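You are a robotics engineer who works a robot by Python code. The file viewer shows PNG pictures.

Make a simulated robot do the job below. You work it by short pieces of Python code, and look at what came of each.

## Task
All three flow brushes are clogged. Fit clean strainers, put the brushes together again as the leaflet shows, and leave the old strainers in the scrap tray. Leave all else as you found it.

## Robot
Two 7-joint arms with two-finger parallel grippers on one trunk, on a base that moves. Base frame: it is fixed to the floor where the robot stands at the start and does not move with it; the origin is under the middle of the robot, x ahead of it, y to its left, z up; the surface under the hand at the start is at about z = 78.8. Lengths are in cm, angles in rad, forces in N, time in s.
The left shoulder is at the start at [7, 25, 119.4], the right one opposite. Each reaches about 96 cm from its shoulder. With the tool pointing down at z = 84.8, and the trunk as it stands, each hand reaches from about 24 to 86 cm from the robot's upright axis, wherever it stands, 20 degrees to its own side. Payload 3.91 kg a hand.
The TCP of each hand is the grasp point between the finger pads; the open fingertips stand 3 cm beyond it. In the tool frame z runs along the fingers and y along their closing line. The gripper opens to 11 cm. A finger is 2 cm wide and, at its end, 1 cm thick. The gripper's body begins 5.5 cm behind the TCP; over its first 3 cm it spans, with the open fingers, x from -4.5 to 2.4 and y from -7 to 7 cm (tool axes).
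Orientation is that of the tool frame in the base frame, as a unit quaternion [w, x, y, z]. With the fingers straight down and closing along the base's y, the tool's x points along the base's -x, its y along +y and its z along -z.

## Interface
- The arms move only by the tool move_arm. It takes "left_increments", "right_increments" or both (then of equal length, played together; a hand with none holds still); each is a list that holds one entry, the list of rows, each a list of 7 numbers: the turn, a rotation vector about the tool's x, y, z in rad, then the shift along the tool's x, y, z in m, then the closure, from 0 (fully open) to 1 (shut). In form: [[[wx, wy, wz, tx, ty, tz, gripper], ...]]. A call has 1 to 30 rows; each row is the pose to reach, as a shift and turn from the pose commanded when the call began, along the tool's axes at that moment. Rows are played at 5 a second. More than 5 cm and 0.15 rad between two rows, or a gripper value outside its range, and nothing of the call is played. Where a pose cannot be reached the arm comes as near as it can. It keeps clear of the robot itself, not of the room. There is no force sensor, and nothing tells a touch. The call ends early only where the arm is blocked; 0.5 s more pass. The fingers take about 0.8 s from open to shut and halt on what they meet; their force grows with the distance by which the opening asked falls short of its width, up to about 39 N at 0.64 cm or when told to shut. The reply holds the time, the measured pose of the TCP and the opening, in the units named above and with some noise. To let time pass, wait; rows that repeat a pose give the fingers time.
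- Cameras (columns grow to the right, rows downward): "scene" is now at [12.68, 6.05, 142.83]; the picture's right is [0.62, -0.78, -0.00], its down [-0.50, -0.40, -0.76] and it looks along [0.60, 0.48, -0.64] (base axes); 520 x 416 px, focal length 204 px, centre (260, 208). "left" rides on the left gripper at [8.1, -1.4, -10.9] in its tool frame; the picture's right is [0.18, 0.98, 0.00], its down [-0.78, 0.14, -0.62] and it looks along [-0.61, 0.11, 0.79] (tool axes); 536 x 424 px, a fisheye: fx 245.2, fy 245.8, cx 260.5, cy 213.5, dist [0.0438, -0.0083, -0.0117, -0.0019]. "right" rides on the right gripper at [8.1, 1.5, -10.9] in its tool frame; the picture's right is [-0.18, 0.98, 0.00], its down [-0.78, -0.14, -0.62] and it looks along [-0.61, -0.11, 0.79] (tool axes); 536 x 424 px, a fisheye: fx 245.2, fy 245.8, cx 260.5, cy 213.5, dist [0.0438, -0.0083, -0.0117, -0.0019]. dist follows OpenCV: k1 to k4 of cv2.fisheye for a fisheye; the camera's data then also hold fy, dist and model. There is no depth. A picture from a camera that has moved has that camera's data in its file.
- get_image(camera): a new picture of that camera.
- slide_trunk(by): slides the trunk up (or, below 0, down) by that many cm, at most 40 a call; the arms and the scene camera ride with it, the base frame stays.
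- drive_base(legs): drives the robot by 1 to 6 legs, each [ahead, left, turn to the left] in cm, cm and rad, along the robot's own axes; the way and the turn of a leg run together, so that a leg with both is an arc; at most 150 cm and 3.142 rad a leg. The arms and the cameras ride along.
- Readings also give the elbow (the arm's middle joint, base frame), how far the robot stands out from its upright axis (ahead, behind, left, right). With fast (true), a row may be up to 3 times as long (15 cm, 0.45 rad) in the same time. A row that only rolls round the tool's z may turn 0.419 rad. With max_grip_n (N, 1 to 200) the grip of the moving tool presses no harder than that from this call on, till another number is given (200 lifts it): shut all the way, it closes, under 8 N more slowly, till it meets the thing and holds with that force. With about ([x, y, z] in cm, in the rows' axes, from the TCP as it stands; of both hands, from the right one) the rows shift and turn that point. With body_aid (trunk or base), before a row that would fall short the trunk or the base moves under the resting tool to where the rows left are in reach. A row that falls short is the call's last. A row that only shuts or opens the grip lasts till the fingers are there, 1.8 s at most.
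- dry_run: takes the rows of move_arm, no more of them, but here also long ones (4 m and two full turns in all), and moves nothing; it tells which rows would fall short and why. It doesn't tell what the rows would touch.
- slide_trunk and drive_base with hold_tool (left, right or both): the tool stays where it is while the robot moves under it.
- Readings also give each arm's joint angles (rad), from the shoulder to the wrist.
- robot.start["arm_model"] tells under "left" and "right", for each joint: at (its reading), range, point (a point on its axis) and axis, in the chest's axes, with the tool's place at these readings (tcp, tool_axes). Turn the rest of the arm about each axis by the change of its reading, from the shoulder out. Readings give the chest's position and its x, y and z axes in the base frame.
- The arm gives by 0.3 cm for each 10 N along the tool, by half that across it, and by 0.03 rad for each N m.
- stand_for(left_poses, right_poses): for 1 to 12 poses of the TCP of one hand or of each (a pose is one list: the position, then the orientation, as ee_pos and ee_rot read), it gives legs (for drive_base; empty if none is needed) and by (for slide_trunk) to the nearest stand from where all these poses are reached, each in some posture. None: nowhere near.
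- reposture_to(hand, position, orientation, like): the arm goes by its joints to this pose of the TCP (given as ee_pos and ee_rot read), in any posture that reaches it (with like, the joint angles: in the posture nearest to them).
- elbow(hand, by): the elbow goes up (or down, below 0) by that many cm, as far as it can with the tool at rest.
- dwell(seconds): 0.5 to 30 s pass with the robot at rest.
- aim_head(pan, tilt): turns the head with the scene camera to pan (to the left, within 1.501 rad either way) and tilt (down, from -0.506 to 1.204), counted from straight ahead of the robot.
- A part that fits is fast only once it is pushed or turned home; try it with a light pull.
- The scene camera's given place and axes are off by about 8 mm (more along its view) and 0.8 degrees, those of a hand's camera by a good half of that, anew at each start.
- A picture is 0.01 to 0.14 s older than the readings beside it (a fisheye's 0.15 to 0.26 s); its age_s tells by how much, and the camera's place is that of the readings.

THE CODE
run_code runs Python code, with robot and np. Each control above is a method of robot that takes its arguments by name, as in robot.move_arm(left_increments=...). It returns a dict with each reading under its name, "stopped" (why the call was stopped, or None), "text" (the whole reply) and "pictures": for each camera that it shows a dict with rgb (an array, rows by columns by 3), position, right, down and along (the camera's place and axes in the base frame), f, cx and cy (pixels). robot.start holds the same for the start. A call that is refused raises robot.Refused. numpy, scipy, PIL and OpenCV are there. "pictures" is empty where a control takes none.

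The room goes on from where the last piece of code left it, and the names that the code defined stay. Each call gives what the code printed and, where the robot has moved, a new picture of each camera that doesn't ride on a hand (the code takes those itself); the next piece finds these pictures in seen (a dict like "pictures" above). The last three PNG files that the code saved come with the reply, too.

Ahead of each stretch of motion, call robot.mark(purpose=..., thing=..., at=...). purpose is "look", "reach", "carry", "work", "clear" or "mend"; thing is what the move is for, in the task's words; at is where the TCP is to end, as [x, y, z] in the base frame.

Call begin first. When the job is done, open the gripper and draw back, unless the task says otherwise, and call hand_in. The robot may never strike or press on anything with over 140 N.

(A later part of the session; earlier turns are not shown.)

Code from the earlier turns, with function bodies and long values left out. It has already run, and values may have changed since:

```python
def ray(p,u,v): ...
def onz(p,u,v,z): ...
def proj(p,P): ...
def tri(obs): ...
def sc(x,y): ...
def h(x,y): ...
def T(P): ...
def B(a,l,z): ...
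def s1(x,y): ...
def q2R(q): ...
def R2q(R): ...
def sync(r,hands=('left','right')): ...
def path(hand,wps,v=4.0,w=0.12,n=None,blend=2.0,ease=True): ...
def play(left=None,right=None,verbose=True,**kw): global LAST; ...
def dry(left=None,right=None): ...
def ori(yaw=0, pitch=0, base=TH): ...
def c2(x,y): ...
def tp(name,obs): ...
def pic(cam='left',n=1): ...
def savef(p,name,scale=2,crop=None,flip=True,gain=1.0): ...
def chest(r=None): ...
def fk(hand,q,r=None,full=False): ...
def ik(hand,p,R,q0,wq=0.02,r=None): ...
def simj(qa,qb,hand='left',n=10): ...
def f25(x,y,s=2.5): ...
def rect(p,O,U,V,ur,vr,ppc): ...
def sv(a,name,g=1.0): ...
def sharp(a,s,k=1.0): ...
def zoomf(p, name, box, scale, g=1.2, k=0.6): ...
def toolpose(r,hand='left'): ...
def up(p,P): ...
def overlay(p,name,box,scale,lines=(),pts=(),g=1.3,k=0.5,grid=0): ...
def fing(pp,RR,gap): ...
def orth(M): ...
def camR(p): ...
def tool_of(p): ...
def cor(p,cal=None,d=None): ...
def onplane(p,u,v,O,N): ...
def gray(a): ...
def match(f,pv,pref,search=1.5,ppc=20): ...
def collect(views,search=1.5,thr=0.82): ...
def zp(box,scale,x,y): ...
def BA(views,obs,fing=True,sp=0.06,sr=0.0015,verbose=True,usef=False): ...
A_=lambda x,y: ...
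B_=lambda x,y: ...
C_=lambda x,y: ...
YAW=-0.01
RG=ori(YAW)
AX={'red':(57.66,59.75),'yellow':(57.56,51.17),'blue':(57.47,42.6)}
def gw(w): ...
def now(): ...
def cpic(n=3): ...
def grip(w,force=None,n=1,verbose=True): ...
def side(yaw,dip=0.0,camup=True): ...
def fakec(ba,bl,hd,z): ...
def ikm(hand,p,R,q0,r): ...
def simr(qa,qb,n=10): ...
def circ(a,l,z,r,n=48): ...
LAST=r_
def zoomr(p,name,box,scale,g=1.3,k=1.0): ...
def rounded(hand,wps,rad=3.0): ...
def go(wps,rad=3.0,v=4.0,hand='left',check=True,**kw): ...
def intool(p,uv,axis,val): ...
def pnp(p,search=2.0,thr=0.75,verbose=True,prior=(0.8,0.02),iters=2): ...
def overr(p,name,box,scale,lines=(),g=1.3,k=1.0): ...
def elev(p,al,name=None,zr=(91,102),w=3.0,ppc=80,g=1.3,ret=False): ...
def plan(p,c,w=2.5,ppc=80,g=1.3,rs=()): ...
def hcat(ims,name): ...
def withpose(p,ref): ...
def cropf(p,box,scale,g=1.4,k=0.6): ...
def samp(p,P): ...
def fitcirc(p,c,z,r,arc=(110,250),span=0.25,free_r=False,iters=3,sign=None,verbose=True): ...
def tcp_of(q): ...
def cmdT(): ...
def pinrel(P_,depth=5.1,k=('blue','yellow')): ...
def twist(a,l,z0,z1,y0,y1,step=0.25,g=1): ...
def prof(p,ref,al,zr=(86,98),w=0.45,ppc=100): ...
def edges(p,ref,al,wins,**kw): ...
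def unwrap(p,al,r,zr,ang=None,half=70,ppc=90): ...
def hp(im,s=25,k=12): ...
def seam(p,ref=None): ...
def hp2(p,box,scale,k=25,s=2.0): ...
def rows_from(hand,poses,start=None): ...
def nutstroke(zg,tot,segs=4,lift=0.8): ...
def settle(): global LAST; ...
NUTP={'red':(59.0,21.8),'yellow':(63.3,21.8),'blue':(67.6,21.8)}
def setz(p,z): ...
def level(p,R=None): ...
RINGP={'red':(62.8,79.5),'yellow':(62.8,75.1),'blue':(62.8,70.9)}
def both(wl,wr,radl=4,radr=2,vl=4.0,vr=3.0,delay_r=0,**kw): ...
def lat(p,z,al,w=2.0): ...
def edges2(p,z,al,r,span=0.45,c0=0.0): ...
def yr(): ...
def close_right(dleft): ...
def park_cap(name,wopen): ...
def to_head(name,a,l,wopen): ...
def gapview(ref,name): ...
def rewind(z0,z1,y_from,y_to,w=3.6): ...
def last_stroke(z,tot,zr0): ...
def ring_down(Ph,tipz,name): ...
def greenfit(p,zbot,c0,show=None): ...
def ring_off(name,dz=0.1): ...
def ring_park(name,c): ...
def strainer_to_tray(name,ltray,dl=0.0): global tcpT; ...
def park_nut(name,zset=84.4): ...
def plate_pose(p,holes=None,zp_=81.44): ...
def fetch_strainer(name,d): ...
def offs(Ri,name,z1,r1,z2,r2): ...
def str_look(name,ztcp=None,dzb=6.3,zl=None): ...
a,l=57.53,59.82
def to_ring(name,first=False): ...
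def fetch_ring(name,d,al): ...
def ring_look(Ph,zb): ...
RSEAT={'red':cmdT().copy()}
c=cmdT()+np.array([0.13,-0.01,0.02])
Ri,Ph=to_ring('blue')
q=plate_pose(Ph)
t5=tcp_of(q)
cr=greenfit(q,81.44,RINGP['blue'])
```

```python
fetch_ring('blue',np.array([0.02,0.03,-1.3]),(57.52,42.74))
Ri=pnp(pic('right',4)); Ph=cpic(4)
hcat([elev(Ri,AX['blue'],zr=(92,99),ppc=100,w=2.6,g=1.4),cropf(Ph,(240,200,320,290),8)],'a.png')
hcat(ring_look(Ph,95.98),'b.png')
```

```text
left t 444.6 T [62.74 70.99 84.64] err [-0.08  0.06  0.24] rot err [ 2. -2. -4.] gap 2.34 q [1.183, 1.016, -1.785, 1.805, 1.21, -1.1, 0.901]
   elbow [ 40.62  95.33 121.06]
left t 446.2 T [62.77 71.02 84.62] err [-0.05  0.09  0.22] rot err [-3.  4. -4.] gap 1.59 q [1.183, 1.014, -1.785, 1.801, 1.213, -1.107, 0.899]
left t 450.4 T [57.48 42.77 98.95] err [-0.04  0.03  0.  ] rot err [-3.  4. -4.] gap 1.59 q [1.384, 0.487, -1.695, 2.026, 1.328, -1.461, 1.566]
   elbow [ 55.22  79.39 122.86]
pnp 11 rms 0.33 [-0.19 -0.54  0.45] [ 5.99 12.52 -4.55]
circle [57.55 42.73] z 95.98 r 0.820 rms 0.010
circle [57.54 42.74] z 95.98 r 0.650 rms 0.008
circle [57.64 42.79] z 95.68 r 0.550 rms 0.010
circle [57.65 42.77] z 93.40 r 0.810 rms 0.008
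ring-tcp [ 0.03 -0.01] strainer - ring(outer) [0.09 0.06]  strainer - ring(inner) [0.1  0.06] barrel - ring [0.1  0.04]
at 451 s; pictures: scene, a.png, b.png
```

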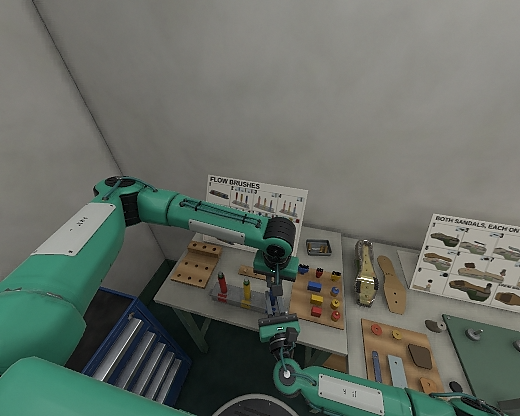

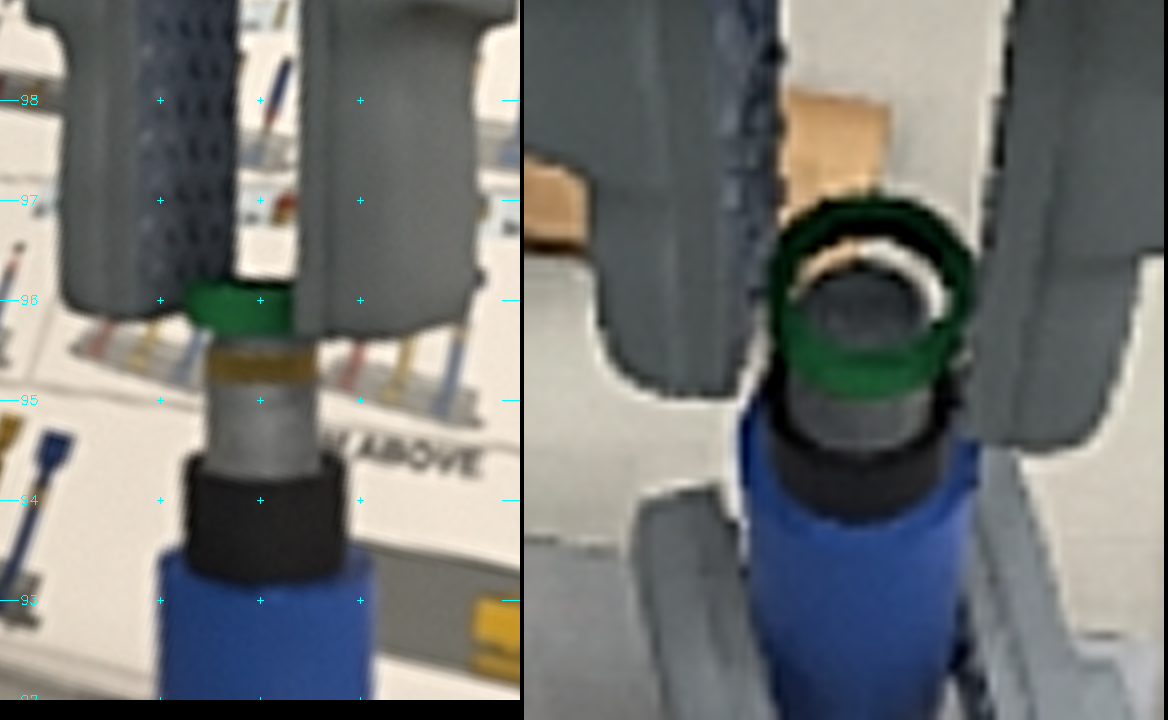

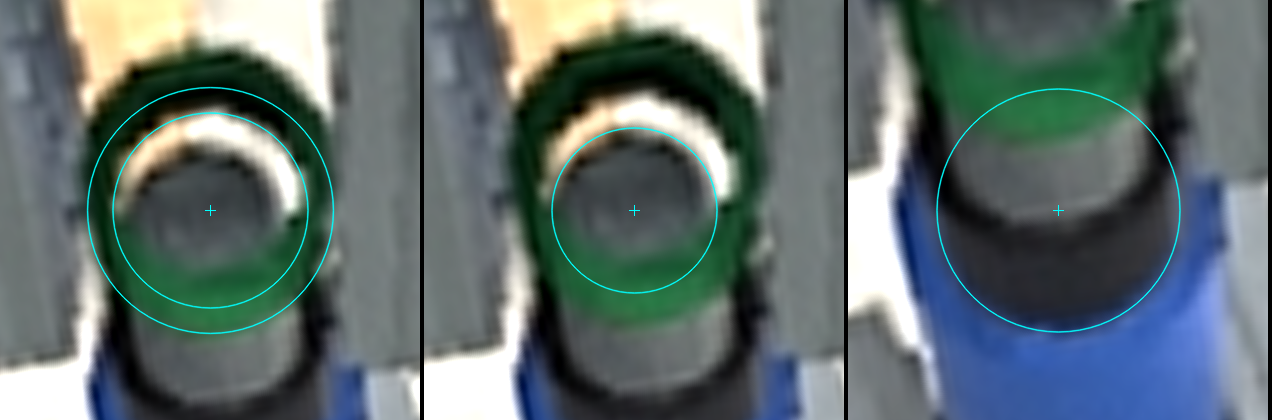

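```python
c=cmdT()+np.array([0.02,0.05,0])
go([(B(c[0],c[1],98.9),RG,None,0.15),(B(c[0],c[1],98.3),RG,None,0.3),(B(c[0],c[1],97.5),RG,None,0.4)],rad=0); settle()
Ri=pnp(pic('right',4)); Ph=cpic(3)
hcat([elev(Ri,AX['blue'],zr=(92,99),ppc=100,w=2.6,g=1.4),cropf(Ph,(240,200,320,290),8,g=1.8)],'a.png')
```

```text
left t 452.5 T [57.48 42.73 97.55] err [-0.06 -0.06  0.05] rot err [-5.  3. -4.] gap 1.59 q [1.363, 0.485, -1.709, 2.016, 1.302, -1.447, 1.562]
   elbow [ 55.1   79.36 122.03]
pnp 9 rms 0.34 [-0.28 -0.47  0.48] [ 5.14 12.53 -6.46]
at 453 s; pictures: scene, a.png
```

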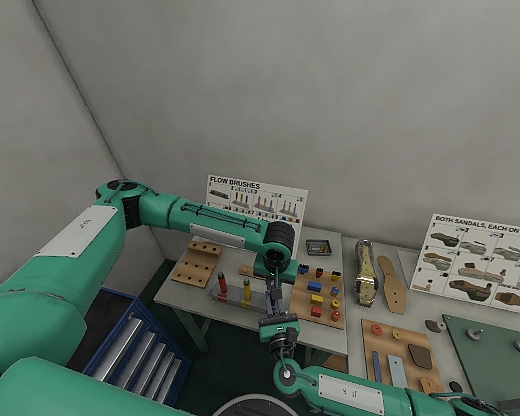

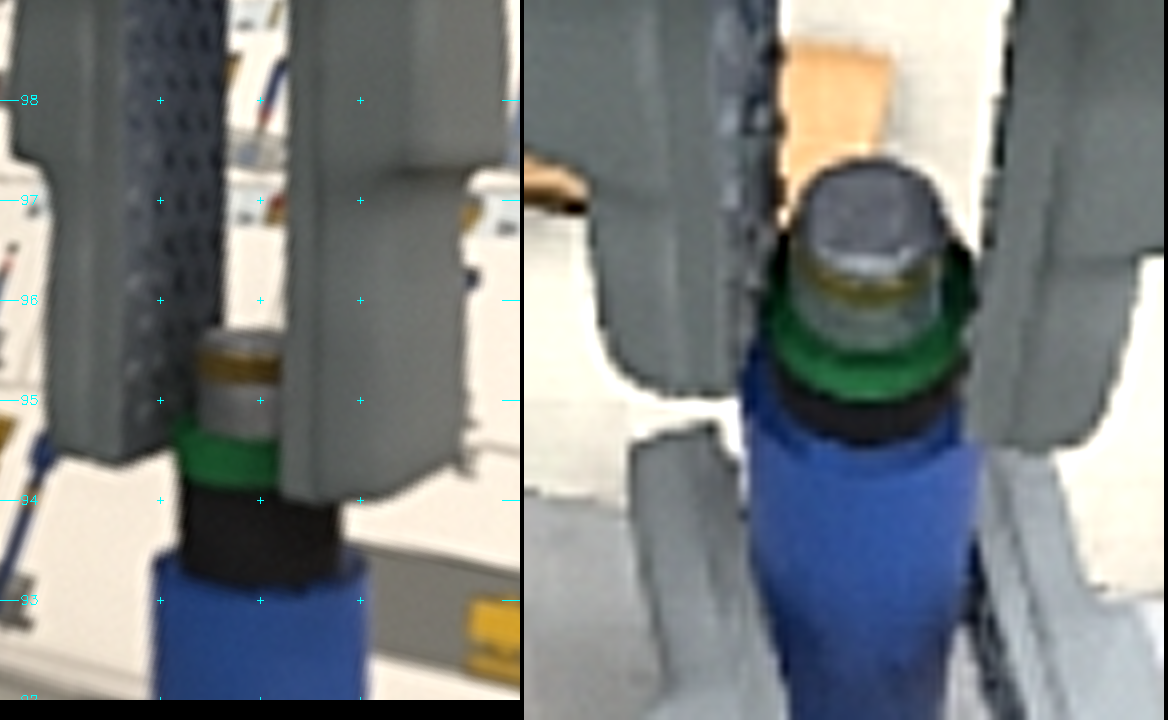

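```python
robot.mark(purpose='clear',thing='seal ring on the blue flow brush',at=list(map(float,B(*cmdT()[:2],100))))
grip(2.6); RSEAT['blue']=cmdT().copy()
def nut_look(name):
    Ph=cpic(4); z=np.mean([robot.get_image(camera='left')['left_ee_pos'][2] for _ in range(4)]) if 'left_ee_pos' in robot.get_image(camera='left') else cmdT()[2]+0.1
    q=setz(level(Ph),z); t5=tcp_of(q); print('tcp',t5)
    cn,rn=fitcirc(q,t5,83.5,1.17,arc=[(-70,70)],span=0.45)
    cb,_=fitcirc(q,cn,80.65,1.17,arc=[(120,240)],span=0.3)
    print('top - tcp',cn-t5[:2],'foot - tcp',cb-t5[:2])
    return Ph,[cropf(Ph,(200,180,360,320),4),plan(q,(*cn,83.5),1.8,110,1.6,(1.17,)),plan(q,(*cb,80.65),1.8,110,1.6,(1.17,))]
c=cmdT(); pa,pl_=NUTP['blue']
robot.mark(purpose='reach',thing='nut of the blue flow brush',at=list(map(float,B(pa,pl_,84.4))))
go([(B(c[0],c[1],100.3),RG,None,1.5),(B(c[0]+1,c[1]-2,101.8),RG),(B(64,31,101),RG),(B(pa,pl_+0.3,94),RG,gw(3.7)),(B(pa,pl_,89.5),RG,None,3.0),(B(pa,pl_,87.5),RG,None,1.2)],rad=[1,2,4,3,0]); settle()
Ri=pnp(pic('right',4)); Ph,ims=nut_look('blue')
hcat([elev(Ri,AX['blue'],zr=(92,98),ppc=90,w=1.6,g=1.4)]+ims,'a.png')
```

```text
left t 453.6 T [57.35 42.73 97.45] err [-0.19 -0.06 -0.05] rot err [-3.  6. -4.] gap 2.59 q [1.361, 0.485, -1.709, 2.014, 1.302, -1.445, 1.562]
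left t 456.8 T [67.69 21.56 87.39] err [ 0.09 -0.24 -0.11] rot err [-4.  1. -4.] gap 3.66 q [1.232, -0.113, -1.742, 1.138, 1.309, -1.319, 1.316]
   elbow [ 56.62  55.82 116.39]
pnp 25 rms 0.24 [-0.45 -0.44  0.39] [ 5.83 12.51 -9.86]
tcp [67.6 21.8 87.6]
circle [67.86 21.76] z 83.50 r 1.170 rms 0.019
circle [67.73 21.76] z 80.65 r 1.170 rms 0.014
top - tcp [ 0.26 -0.04] foot - tcp [ 0.13 -0.04]
at 457 s; pictures: scene, a.png
```

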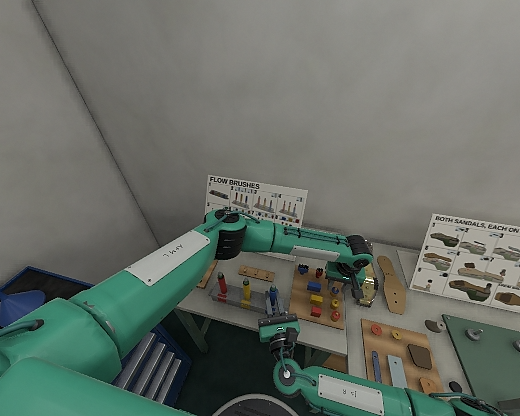

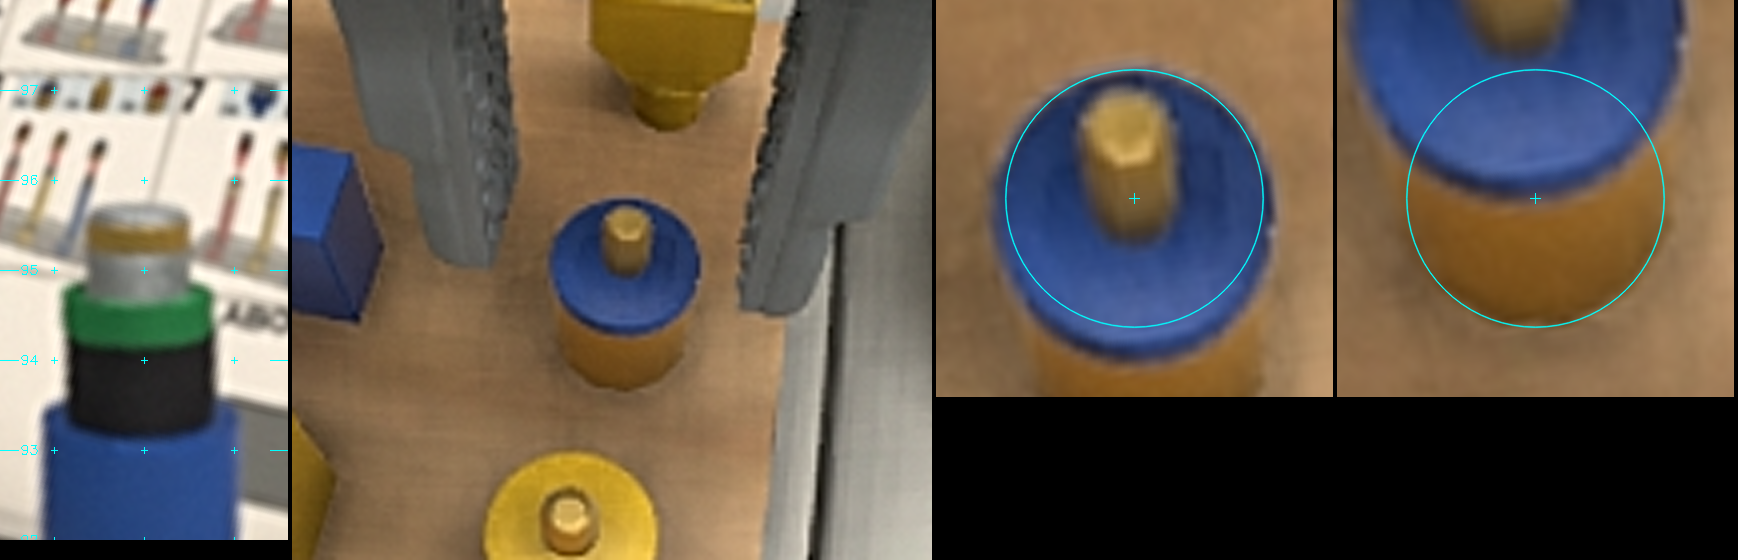

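```python
def fetch_nut(name,d,al,y0,zh=99.9):
    global a,l
    c=cmdT()+d
    go([(B(*c),RG,gw(3.3))],v=1.2); play(left=[(B(*c),RG,1)]*2,max_grip_n=200); assert 2.2<LAST['left_finger_gap']<2.55
    a,l=al; R1=ori(YAW+y0)
    robot.mark(purpose='carry',thing='nut of the %s flow brush'%name,at=list(map(float,B(a,l,97.5))))
    go([(B(c[0],c[1],87),RG,None,1.5),(B(c[0],c[1],93),RG),(B(64,31,102.5),ori(YAW+y0*0.4)),(B(a+0.7,l-2,103),R1),(B(a,l,102.2),R1,None,2.0),(B(a,l,zh),R1,None,0.8)],rad=[0,3,4,1,0.3]); settle()
    assert 2.2<LAST['left_finger_gap']<2.55
fetch_nut('blue',np.array([0.06,-0.02,-3.05]),(57.55,42.72),1.1,100.1)
Ri=pnp(pic('right',4)); Ph=cpic(4)
hcat([elev(Ri,AX['blue'],zr=(92,101),ppc=90,w=2.8,g=1.4),cropf(Ph,(220,170,340,310),6)],'a.png')
```

```text
left t 459.5 T [67.55 21.66 84.45] err [-0.11 -0.12  0.  ] rot err [-7.  7. -6.] gap 3.35 q [1.187, -0.131, -1.754, 1.079, 1.286, -1.29, 1.288]
   elbow [ 56.    55.18 114.68]
left t 460.2 T [67.52 21.62 84.44] err [-0.14 -0.16 -0.01] rot err [ 3.  5. -4.] gap 2.33 q [1.185, -0.127, -1.752, 1.086, 1.285, -1.283, 1.29]
left t 465.1 T [ 57.33  42.58 100.2 ] err [-0.22 -0.14  0.1 ] rot err [-6.  0. -1.] gap 2.33 q [1.33, 0.496, -1.607, 2.039, 1.314, -1.534, 2.651]
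   elbow [ 55.01  79.49 121.21]
pnp 13 rms 0.31 [-0.18 -0.46  0.4 ] [ 5.21 12.05 -3.14]
at 466 s; pictures: scene, a.png
```

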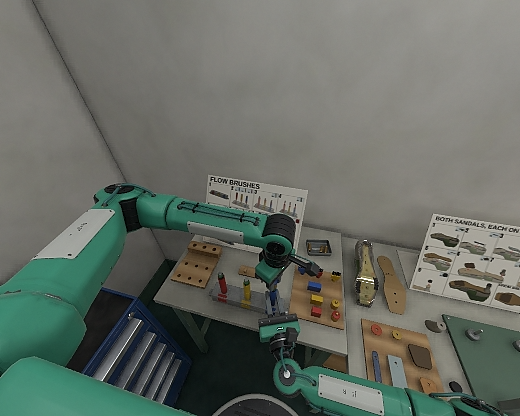

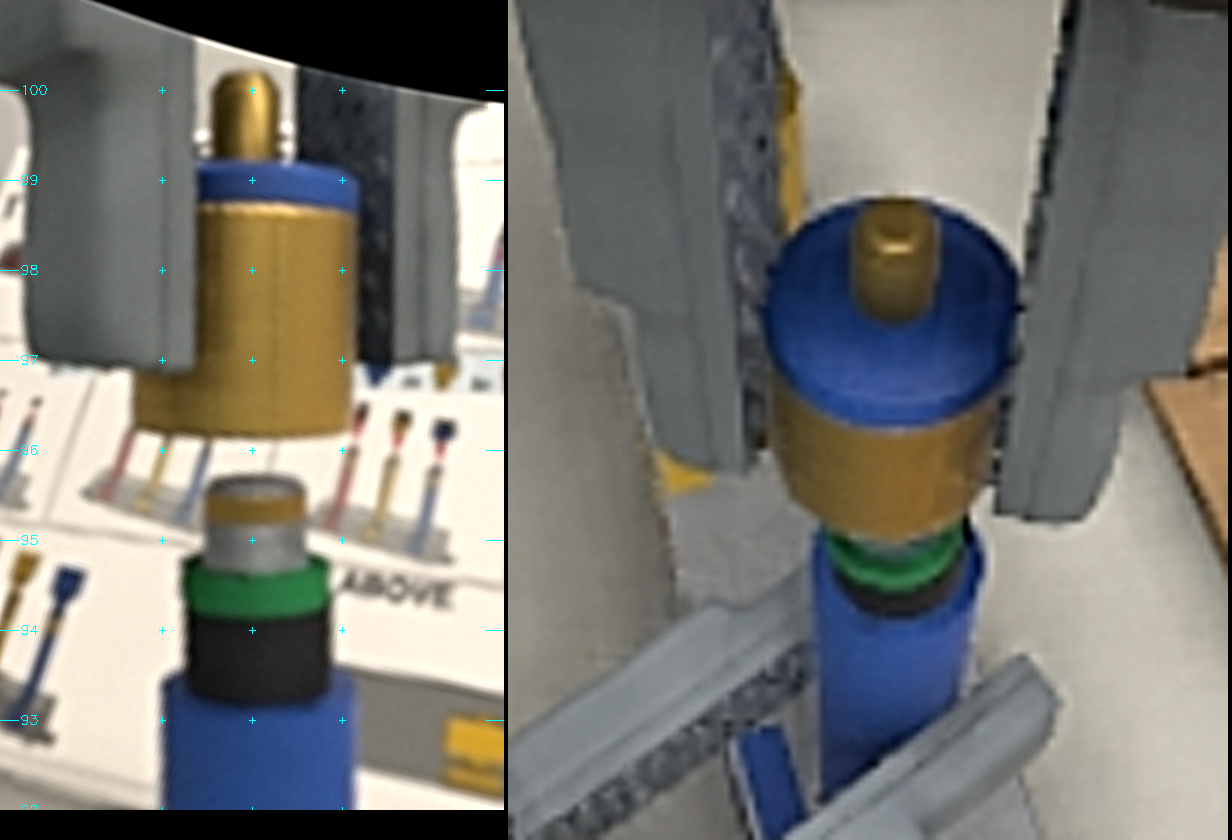

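```python
def nut_align(Ri,Ph,name,zb,yaw):
    n_=B(*AX[name],0)-Ri['position']; n_[2]=0; n_/=np.linalg.norm(n_); nv=T(n_)[:2]; u=np.array([nv[1],-nv[0]])
    e2=edges2(Ri,92.8,AX[name],1.07,0.4); e1=edges2(Ri,zb+0.35,AX[name],1.2,0.45,c0=e2.mean()); du=e2.mean()-e1.mean(); print('right cam',e1,e2,'barrel - nut along',u,'%.3f'%du)
    q=setz(level(Ph),zb+3.8); t5=tcp_of(q); f=180+np.degrees(yaw)
    cn,_=fitcirc(q,t5,zb,1.2,arc=[(f-50,f+50)],span=0.3)
    cb,_=fitcirc(q,cn,93.4,0.81,arc=[(f-55,f+55)],span=0.35,sign=(1,1,1))
    d=cb-cn; print('nut - tcp',cn-t5[:2],'left cam barrel - nut',d,'along u %.3f'%(d@u))
    hcat([elev(Ri,AX[name],zr=(92,98),ppc=80,w=2.4,g=1.4),plan(q,(*cn,zb),1.8,120,1.8,(1.2,)),plan(q,(*cb,93.4),1.8,120,1.8,(0.81,1.07))],'a.png')
    return d,du,u
d,du,u=nut_align(Ri,Ph,'blue',96.27,1.1)
```

```text
right cam [-1.34  1.11] [-1.02  1.12] barrel - nut along [ 0.5  -0.87] 0.166
circle [57.59 42.75] z 96.27 r 1.200 rms 0.014
circle [57.78 42.66] z 93.40 r 0.810 rms 0.007
nut - tcp [0.04 0.03] left cam barrel - nut [ 0.19 -0.1 ] along u 0.178
at 466 s; pictures: a.png
```

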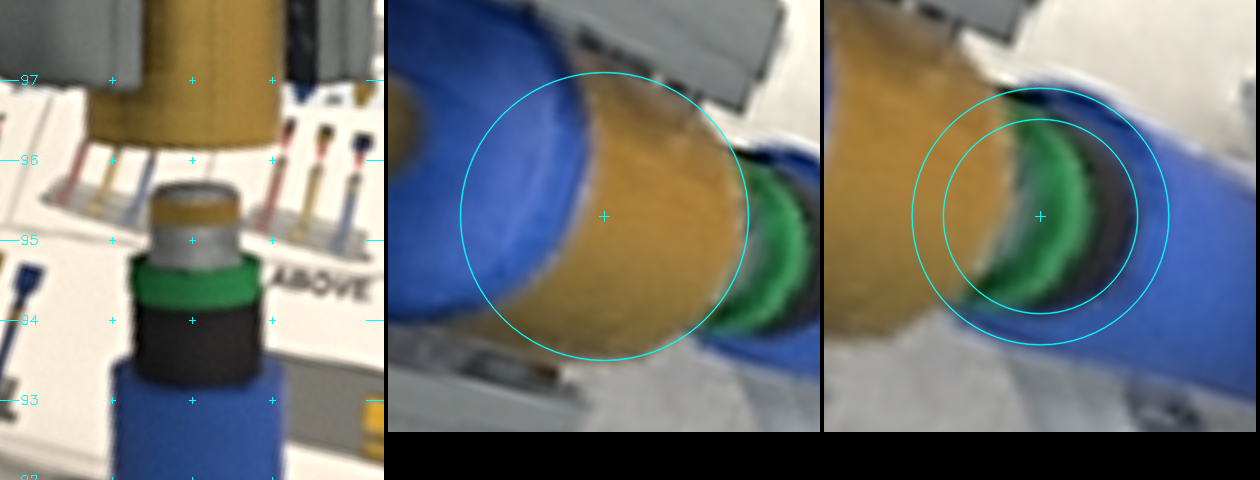

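```python
a+=0.17; l-=0.08; R1=ori(YAW+1.1)
go([(B(a,l,99.85),R1,None,0.3),(B(a,l,98.95),R1,None,0.5)],rad=0); settle()
Ri=pnp(pic('right',4)); Ph=cpic(4)
d,du,u=nut_align(Ri,Ph,'blue',95.12,1.1)
```

```text
left t 466.8 T [57.63 42.5  98.89] err [-0.09 -0.14 -0.06] rot err [-6.  0. -1.] gap 2.33 q [1.314, 0.492, -1.618, 2.021, 1.295, -1.522, 2.641]
   elbow [ 54.77  79.33 120.52]
pnp 11 rms 0.32 [-0.19 -0.46  0.4 ] [ 5.5  11.7  -2.91]
right cam [-1.11  1.35] [-1.01  1.12] barrel - nut along [ 0.5  -0.86] -0.066
circle [57.7  42.67] z 95.12 r 1.200 rms 0.016
circle [57.66 42.65] z 93.40 r 0.810 rms 0.010
nut - tcp [-0.02  0.03] left cam barrel - nut [-0.04 -0.02] along u 0.003
at 467 s; pictures: scene, a.png
```

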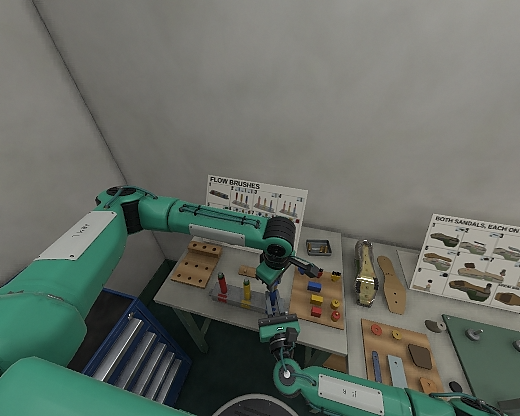

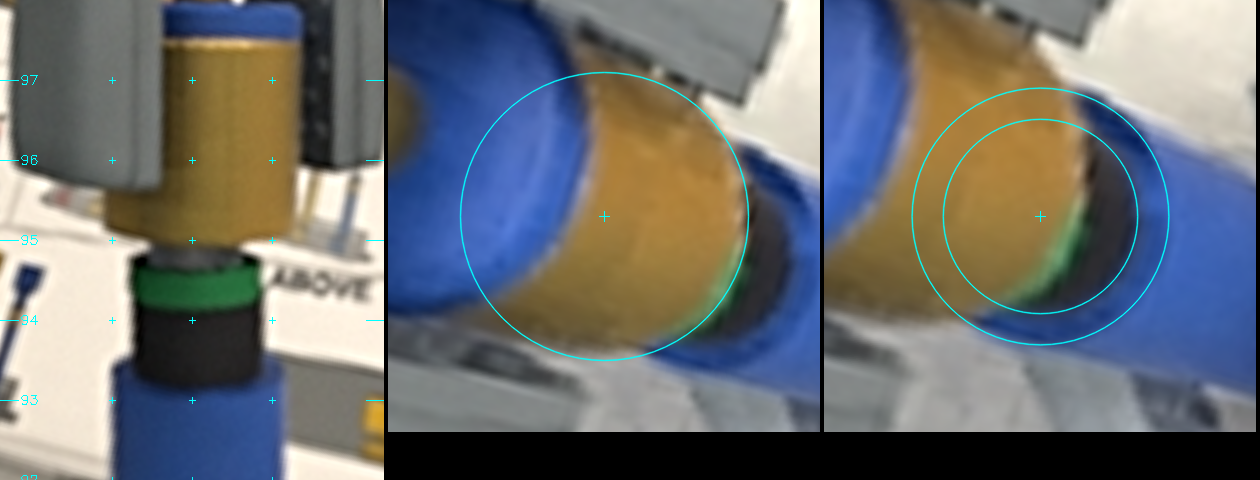

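```python
a-=0.04; l+=0.02
go([(B(a,l,97.35),R1,None,0.35)],rad=0); settle(); print(LAST['left_ee_pos'][2])
Ri=pnp(pic('right',4)); Ph=cpic(3)
hcat([elev(Ri,AX['blue'],zr=(92,98),ppc=110,w=2.6,g=1.4),cropf(Ph,(220,170,340,310),5)],'a.png')
```

```text
left t 468.9 T [57.71 42.47 98.57] err [ 0.03 -0.19  1.22] rot err [-5.  3.  1.] gap 2.33 q [1.304, 0.487, -1.618, 2.009, 1.286, -1.518, 2.632]
   elbow [ 54.5   79.37 120.1 ]
98.57
pnp 10 rms 0.33 [-0.33 -0.45  0.51] [ 5.4  13.88 -6.23]
at 469 s; pictures: scene, a.png
```

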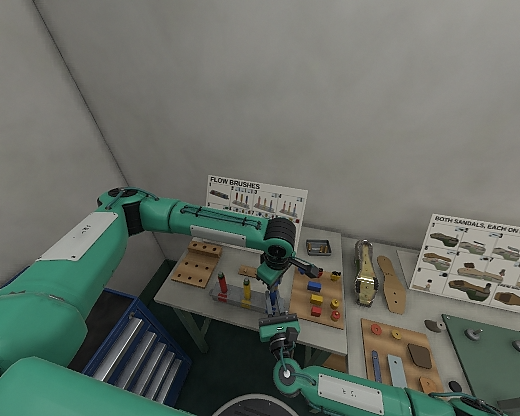

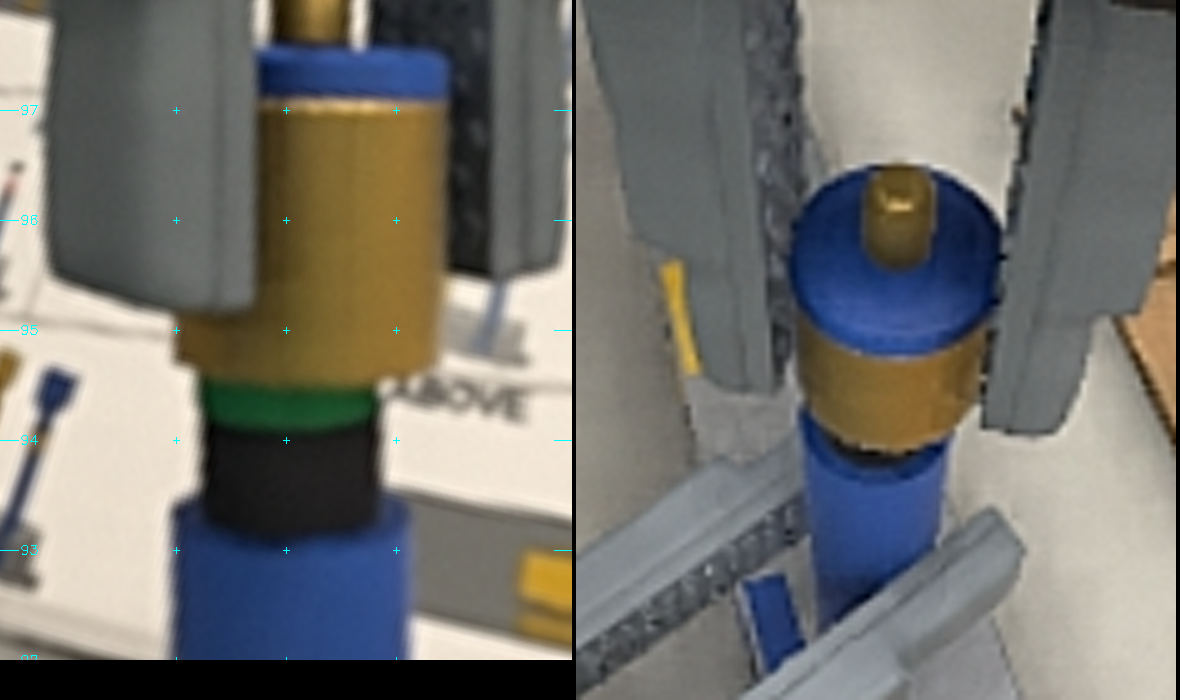

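```python
robot.mark(purpose='mend',thing='nut of the blue flow brush',at=list(map(float,B(a,l,98.85))))
a-=0.04; l+=0.06
go([(B(a,l,98.85),R1,None,0.6)],rad=0); settle(); print(LAST['left_ee_pos'][2])
Ri=pnp(pic('right',4)); Ph=cpic(4)
d,du,u=nut_align(Ri,Ph,'blue',94.95,1.1)
print(edges2(Ri,94.5,AX['blue'],0.83,0.3))
```

```text
left t 470.6 T [57.68 42.61 98.89] err [ 0.04 -0.11  0.04] rot err [-6.  0. -1.] gap 2.33 q [1.307, 0.492, -1.613, 2.021, 1.29, -1.525, 2.641]
   elbow [ 54.63  79.54 120.33]
98.89
pnp 11 rms 0.32 [-0.2  -0.67  0.38] [ 5.6  12.43 -3.7 ]
right cam [-1.14  1.38] [-1.03  1.1 ] barrel - nut along [ 0.5  -0.87] -0.085
circle [57.67 42.78] z 94.95 r 1.200 rms 0.010
circle [57.6  42.74] z 93.40 r 0.810 rms 0.006
nut - tcp [0.03 0.06] left cam barrel - nut [-0.07 -0.04] along u -0.002
[-0.82  0.85]
at 471 s; pictures: scene, a.png
```

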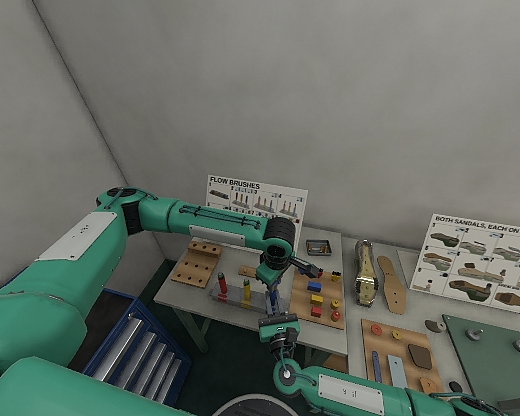

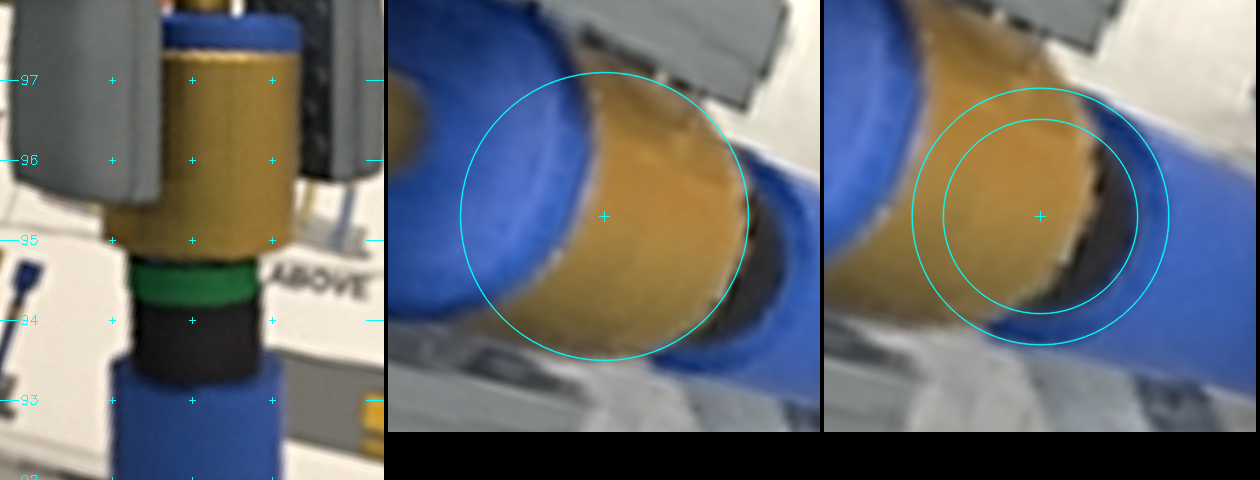

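```python
a-=0.09; l+=0.08
robot.mark(purpose='carry',thing='nut of the blue flow brush',at=list(map(float,B(a,l,97.4))))
go([(B(a,l,98.85),R1,None,0.1),(B(a,l,98.3),R1,None,0.2)],rad=0); settle(); print(LAST['left_ee_pos'][2])
Ri=pnp(pic('right',4)); Ph=cpic(4)
d,du,u=nut_align(Ri,Ph,'blue',94.5,1.1)
```

```text
left t 472.4 T [57.54 42.64 98.49] err [-0.01 -0.16  0.19] rot err [-4.  2. -1.] gap 2.33 q [1.302, 0.494, -1.614, 2.023, 1.283, -1.522, 2.641]
   elbow [ 54.34  79.57 120.25]
98.49
pnp 10 rms 0.34 [-0.21 -0.52  0.52] [ 4.28 12.61 -5.54]
right cam [-1.26  1.17] [-0.99  1.15] barrel - nut along [ 0.5  -0.86] 0.122
circle [57.58 42.86] z 94.50 r 1.200 rms 0.013
circle [57.61 42.61] z 93.40 r 0.810 rms 0.011
nut - tcp [0.03 0.06] left cam barrel - nut [ 0.03 -0.25] along u 0.236
at 473 s; pictures: scene, a.png
```

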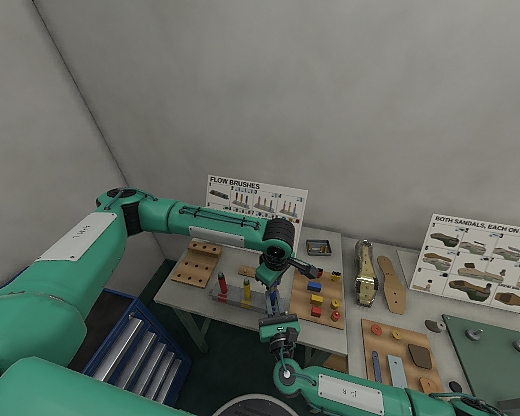

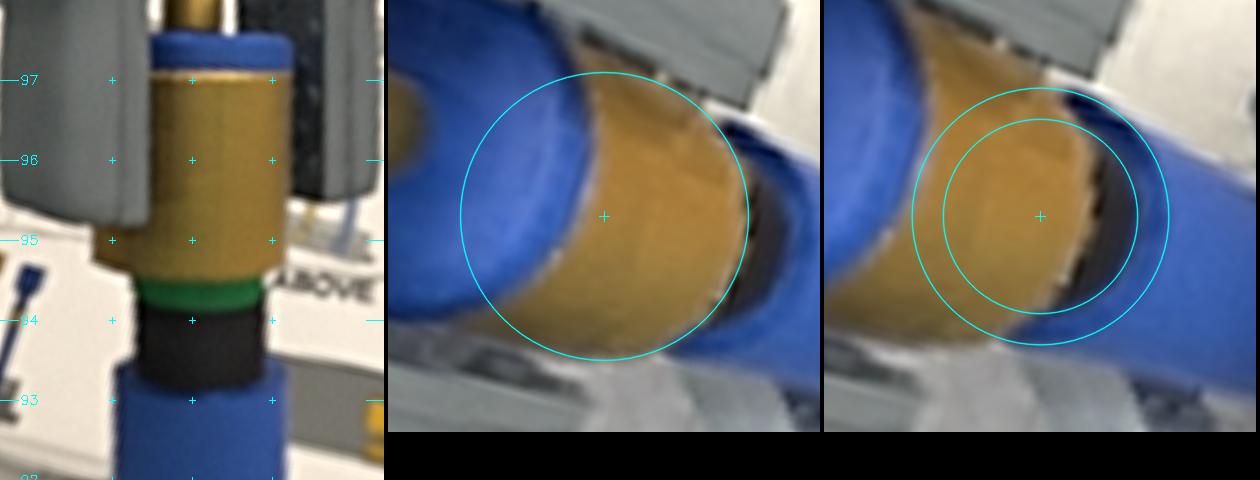

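```python
a+=0.06; l-=0.08
play(left=[(B(a-0.06*(1-t),l+0.08*(1-t),98.35),ori(YAW+1.1-0.2*t),1) for t in (0.25,0.5,0.75,1)]+[(B(a,l,98.2),ori(YAW+0.9),1),(B(a,l,98.1),ori(YAW+0.9),1)]); settle(); print(LAST['left_ee_pos'][2])
Ri=pnp(pic('right',4)); Ph=cpic(4)
d,du,u=nut_align(Ri,Ph,'blue',LAST['left_ee_pos'][2]-3.8,0.9)
```

```text
left t 474.2 T [57.68 42.73 98.65] err [0.07 0.01 0.55] rot err [ 0.  3. -3.] gap 2.33 q [1.319, 0.492, -1.637, 2.019, 1.288, -1.499, 2.447]
98.65
pnp 11 rms 0.32 [-0.3  -0.48  0.46] [ 5.74 11.23 -7.48]
right cam [-1.2   1.35] [-1.07  1.08] barrel - nut along [ 0.5  -0.87] -0.069
circle [57.64 42.78] z 94.85 r 1.200 rms 0.014
circle [57.7  42.53] z 93.40 r 0.810 rms 0.036
nut - tcp [0.03 0.06] left cam barrel - nut [ 0.06 -0.25] along u 0.247
at 475 s; pictures: scene, a.png
```

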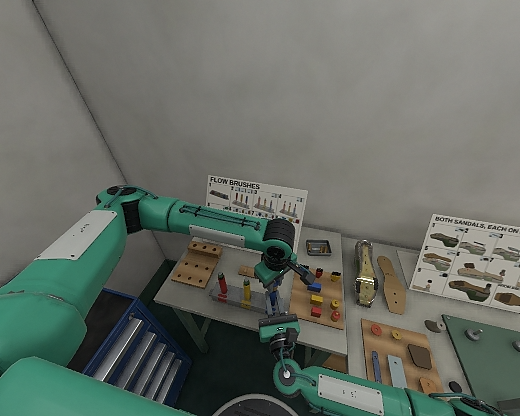

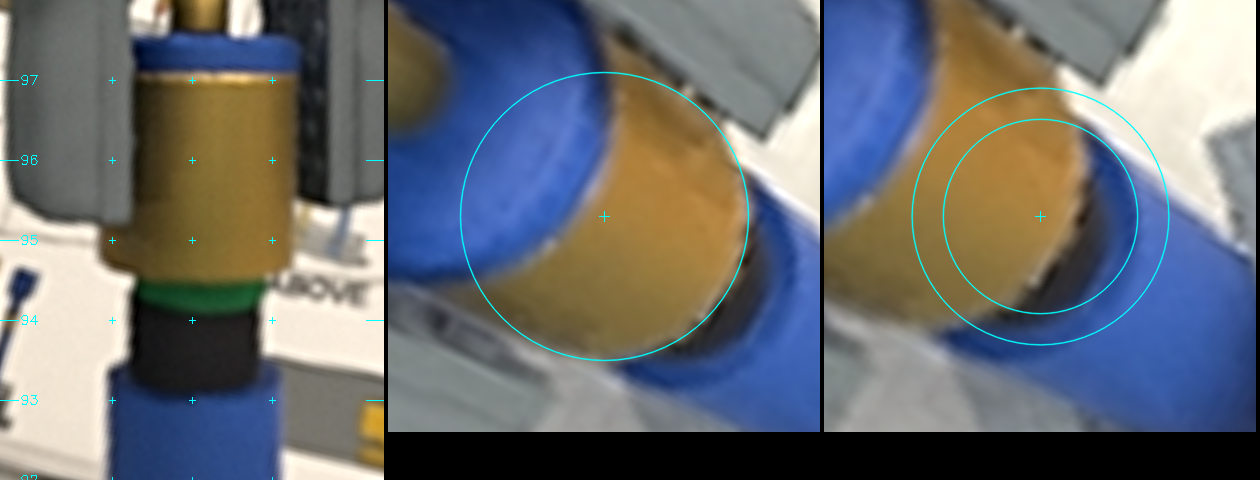

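```python
Ri=pnp(pic('right',8)); Ph=cpic(8)
q=setz(level(Ph),98.47)
cn,_=fitcirc(q,(57.64,42.78),94.68,1.2,arc=[(231-50,231+50)],span=0.2)
cb,_=fitcirc(q,(57.6,42.78),93.35,0.81,arc=[(231-40,231+40)],span=0.15,sign=(0,0.3,1))
cb2,_=fitcirc(q,cb,93.35,1.075,arc=[(231-50,231+50)],span=0.12,sign=(1,1,1))
print(cb-cn,cb2-cn)
for z,r in ((94.9,1.22),(94.4,0.83),(93.9,0.81),(92.9,1.07)):
    e=edges2(Ri,z,AX['blue'],r,0.3,c0=0.03); print(z,e,e.mean())
hcat([elev(Ri,AX['blue'],zr=(92.8,96),ppc=220,w=1.7,g=1.5),plan(q,(*cb,93.35),1.8,190,1.8,(0.81,1.075))],'a.png')
```

```text
pnp 11 rms 0.32 [-0.3  -0.47  0.46] [ 5.79 11.18 -7.57]
circle [57.64 42.77] z 94.68 r 1.200 rms 0.014
circle [57.54 42.73] z 93.35 r 0.810 rms 0.006
circle [57.55 42.74] z 93.35 r 1.075 rms 0.008
[-0.1  -0.04] [-0.09 -0.03]
94.9 [-1.18  1.25] 0.03517528717342766
94.4 [-0.76  0.9 ] 0.06966392361921792
93.9 [-0.8   0.85] 0.02690592853461099
92.9 [-1.07  1.08] 0.006117101962390348
at 475 s; pictures: a.png
```

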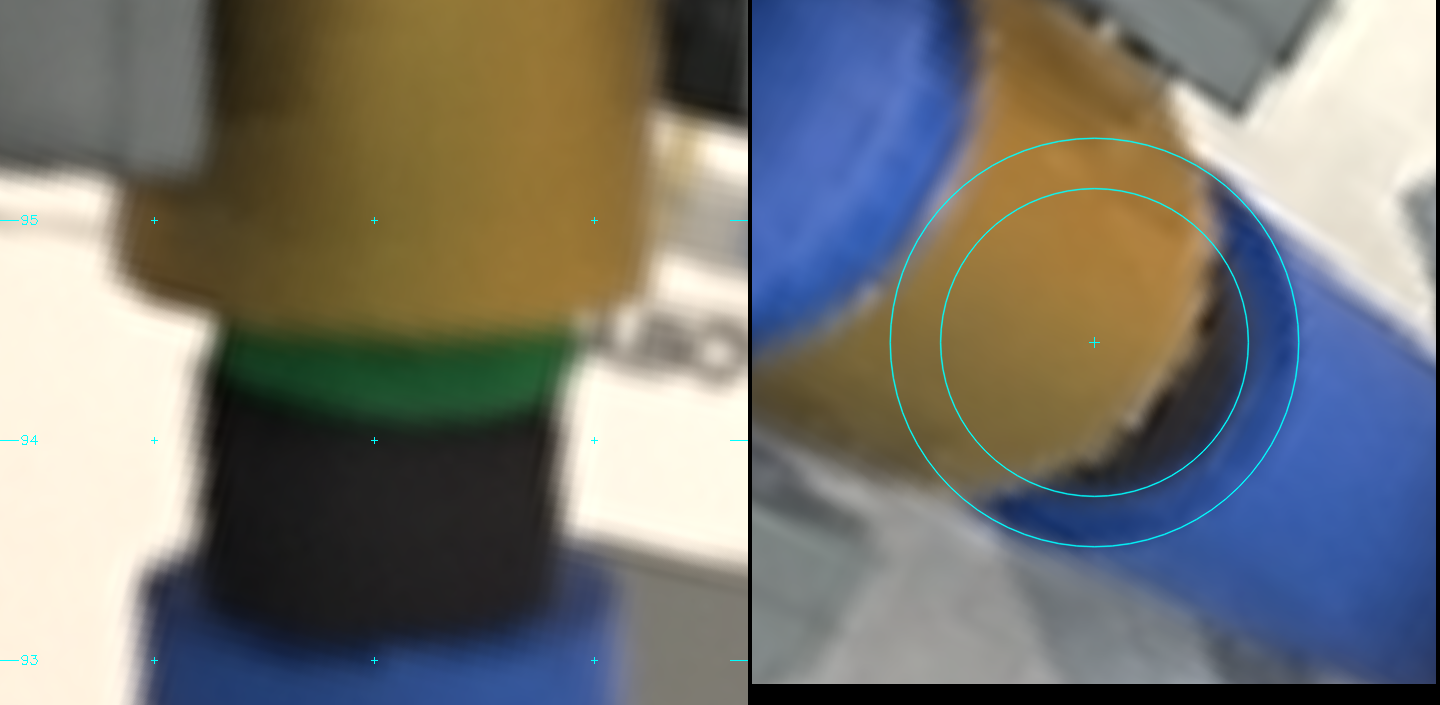

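```python
a-=0.13; l-=0.04; R1=ori(YAW+0.9)
play(left=[(B(a+0.13,l+0.04,98.6),R1,1),(B(a+0.06,l+0.02,98.65),R1,1),(B(a,l,98.6),R1,1),(B(a,l,98.5),R1,1),(B(a,l,98.35),R1,1),(B(a,l,98.2),R1,1)]); settle(); print(LAST['left_ee_pos'][2])
def nut_view(name,zb,yaw,c0):
    Ri=pnp(pic('right',6)); Ph=cpic(6); f=180+np.degrees(yaw)
    q=setz(level(Ph),zb+3.8)
    cn,_=fitcirc(q,tcp_of(q),zb,1.2,arc=[(f-50,f+50)],span=0.2)
    cb,_=fitcirc(q,cn+c0,93.35,0.81,arc=[(f-40,f+40)],span=0.18,sign=(1,1,1))
    cb2,_=fitcirc(q,cb,93.35,1.075,arc=[(f-50,f+50)],span=0.12)
    print('barrel - nut',cb-cn,cb2-cn)
    for z,r in ((zb+0.25,1.22),(93.9,0.81),(92.9,1.07)):
        e=edges2(Ri,z,AX[name],r,0.3,c0=0.03); print(z,e,'%.3f'%e.mean())
    hcat([elev(Ri,AX[name],zr=(92.8,96),ppc=160,w=1.7,g=1.5),plan(q,(*cb,93.35),1.8,140,1.8,(0.81,1.075))],'a.png')
    return Ri,Ph
Ri,Ph=nut_view('blue',LAST['left_ee_pos'][2]-3.87,0.9,np.zeros(2))
```

```text
left t 476.2 T [57.46 42.63 98.22] err [-0.02 -0.05  0.02] rot err [-1.  2. -3.] gap 2.33 q [1.312, 0.492, -1.642, 2.023, 1.279, -1.499, 2.452]
98.22
pnp 13 rms 0.41 [-0.16 -0.65  0.42] [ 4.75 11.97 -4.84]
circle [57.54 42.73] z 94.35 r 1.200 rms 0.012
circle [57.44 42.63] z 93.35 r 0.810 rms 0.028
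circle [57.51 42.75] z 93.35 r 1.075 rms 0.021
barrel - nut [-0.1 -0.1] [-0.03  0.02]
94.6 [-1.31  1.12] -0.095
93.9 [-0.77  0.87] 0.052
92.9 [-1.03  1.1 ] 0.035
at 477 s; pictures: scene, a.png
```

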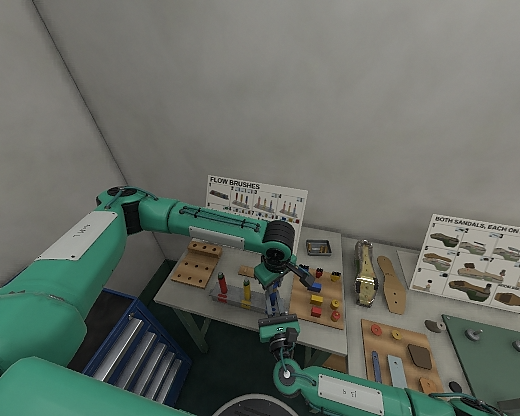

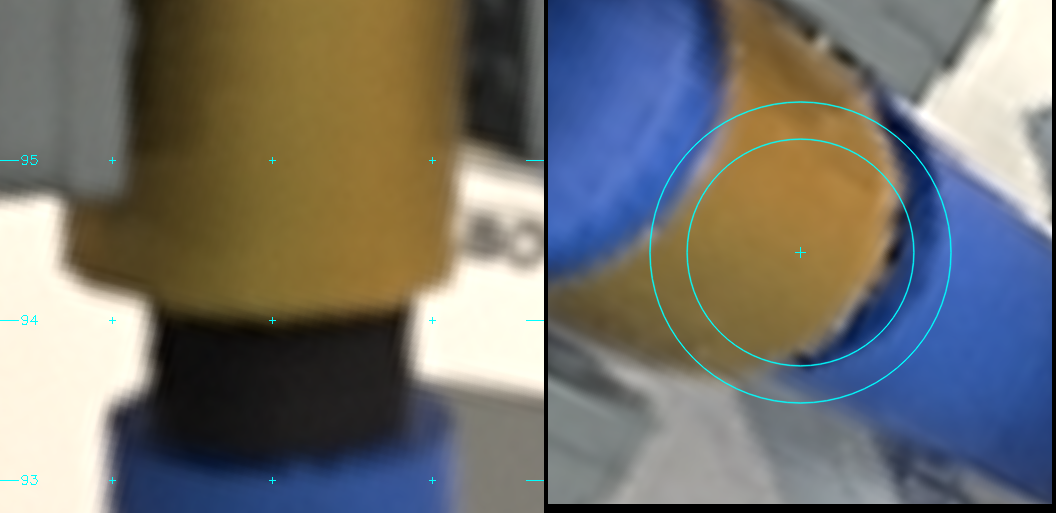

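```python
a+=0.04; l-=0.06
play(left=[(B(a,l,z),R1,1) for z in (98.15,98.0,97.8,97.6,97.45)]); settle(); print(LAST['left_ee_pos'][2])
Ri,Ph=nut_view('blue',LAST['left_ee_pos'][2]-3.87,0.9,np.zeros(2))
```

```text
left t 477.9 T [57.39 42.46 98.15] err [-0.13 -0.16  0.7 ] rot err [-0. -3. -4.] gap 2.33 q [1.311, 0.485, -1.642, 2.018, 1.274, -1.501, 2.454]
98.15
pnp 12 rms 0.43 [-0.12 -0.71  0.45] [ 4.53 12.57 -3.39]
circle [57.57 42.67] z 94.28 r 1.200 rms 0.010
circle [57.52 42.52] z 93.35 r 0.810 rms 0.019
circle [57.4 42.7] z 93.35 r 1.075 rms 0.016
barrel - nut [-0.05 -0.14] [-0.17  0.03]
94.53 [-1.1   1.41] 0.158
93.9 [-0.68  0.96] 0.144
92.9 [-0.94  1.18] 0.121
at 478 s; pictures: scene, a.png
```

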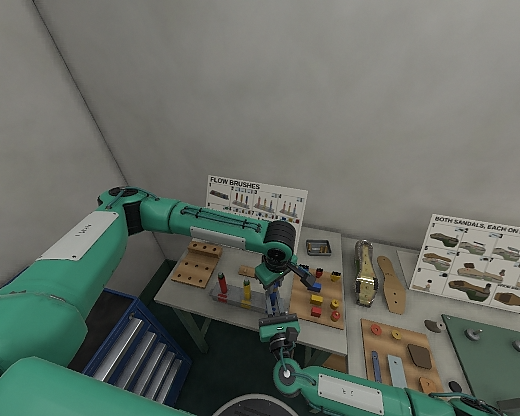

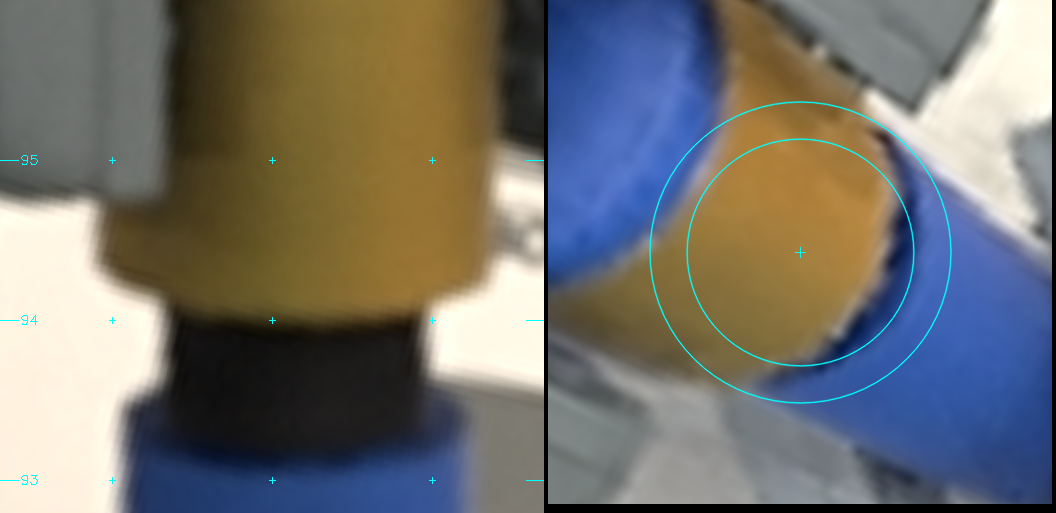

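```python
robot.mark(purpose='work',thing='nut of the blue flow brush',at=list(map(float,B(a,l,97.2))))
play(left=[(B(a,l,97.9),R1,1)]+twist(a,l,97.9,97.9,0.9,-0.9,0.25)); settle(); print(LAST['left_ee_pos'][2])
Ri=pnp(pic('right',6)); Ph=cpic(6)
q=setz(level(Ph),LAST['left_ee_pos'][2])
hcat([elev(Ri,AX['blue'],zr=(92,97),ppc=130,w=2.2,g=1.5),elev(q,tcp_of(q),zr=(90,98),ppc=90,w=2.2,g=1.8),cropf(Ph,(230,190,330,300),6,g=1.8)],'a.png')
```

```text
left t 480.6 T [57.6  42.52 97.93] err [ 0.08 -0.1   0.03] rot err [-2.  7. -0.] gap 2.33 q [1.452, 0.466, -1.798, 2.012, 1.353, -1.374, 0.679]
97.96
pnp 14 rms 0.33 [-0.19 -0.53  0.42] [ 4.66 12.78 -7.94]
at 481 s; pictures: scene, a.png
```

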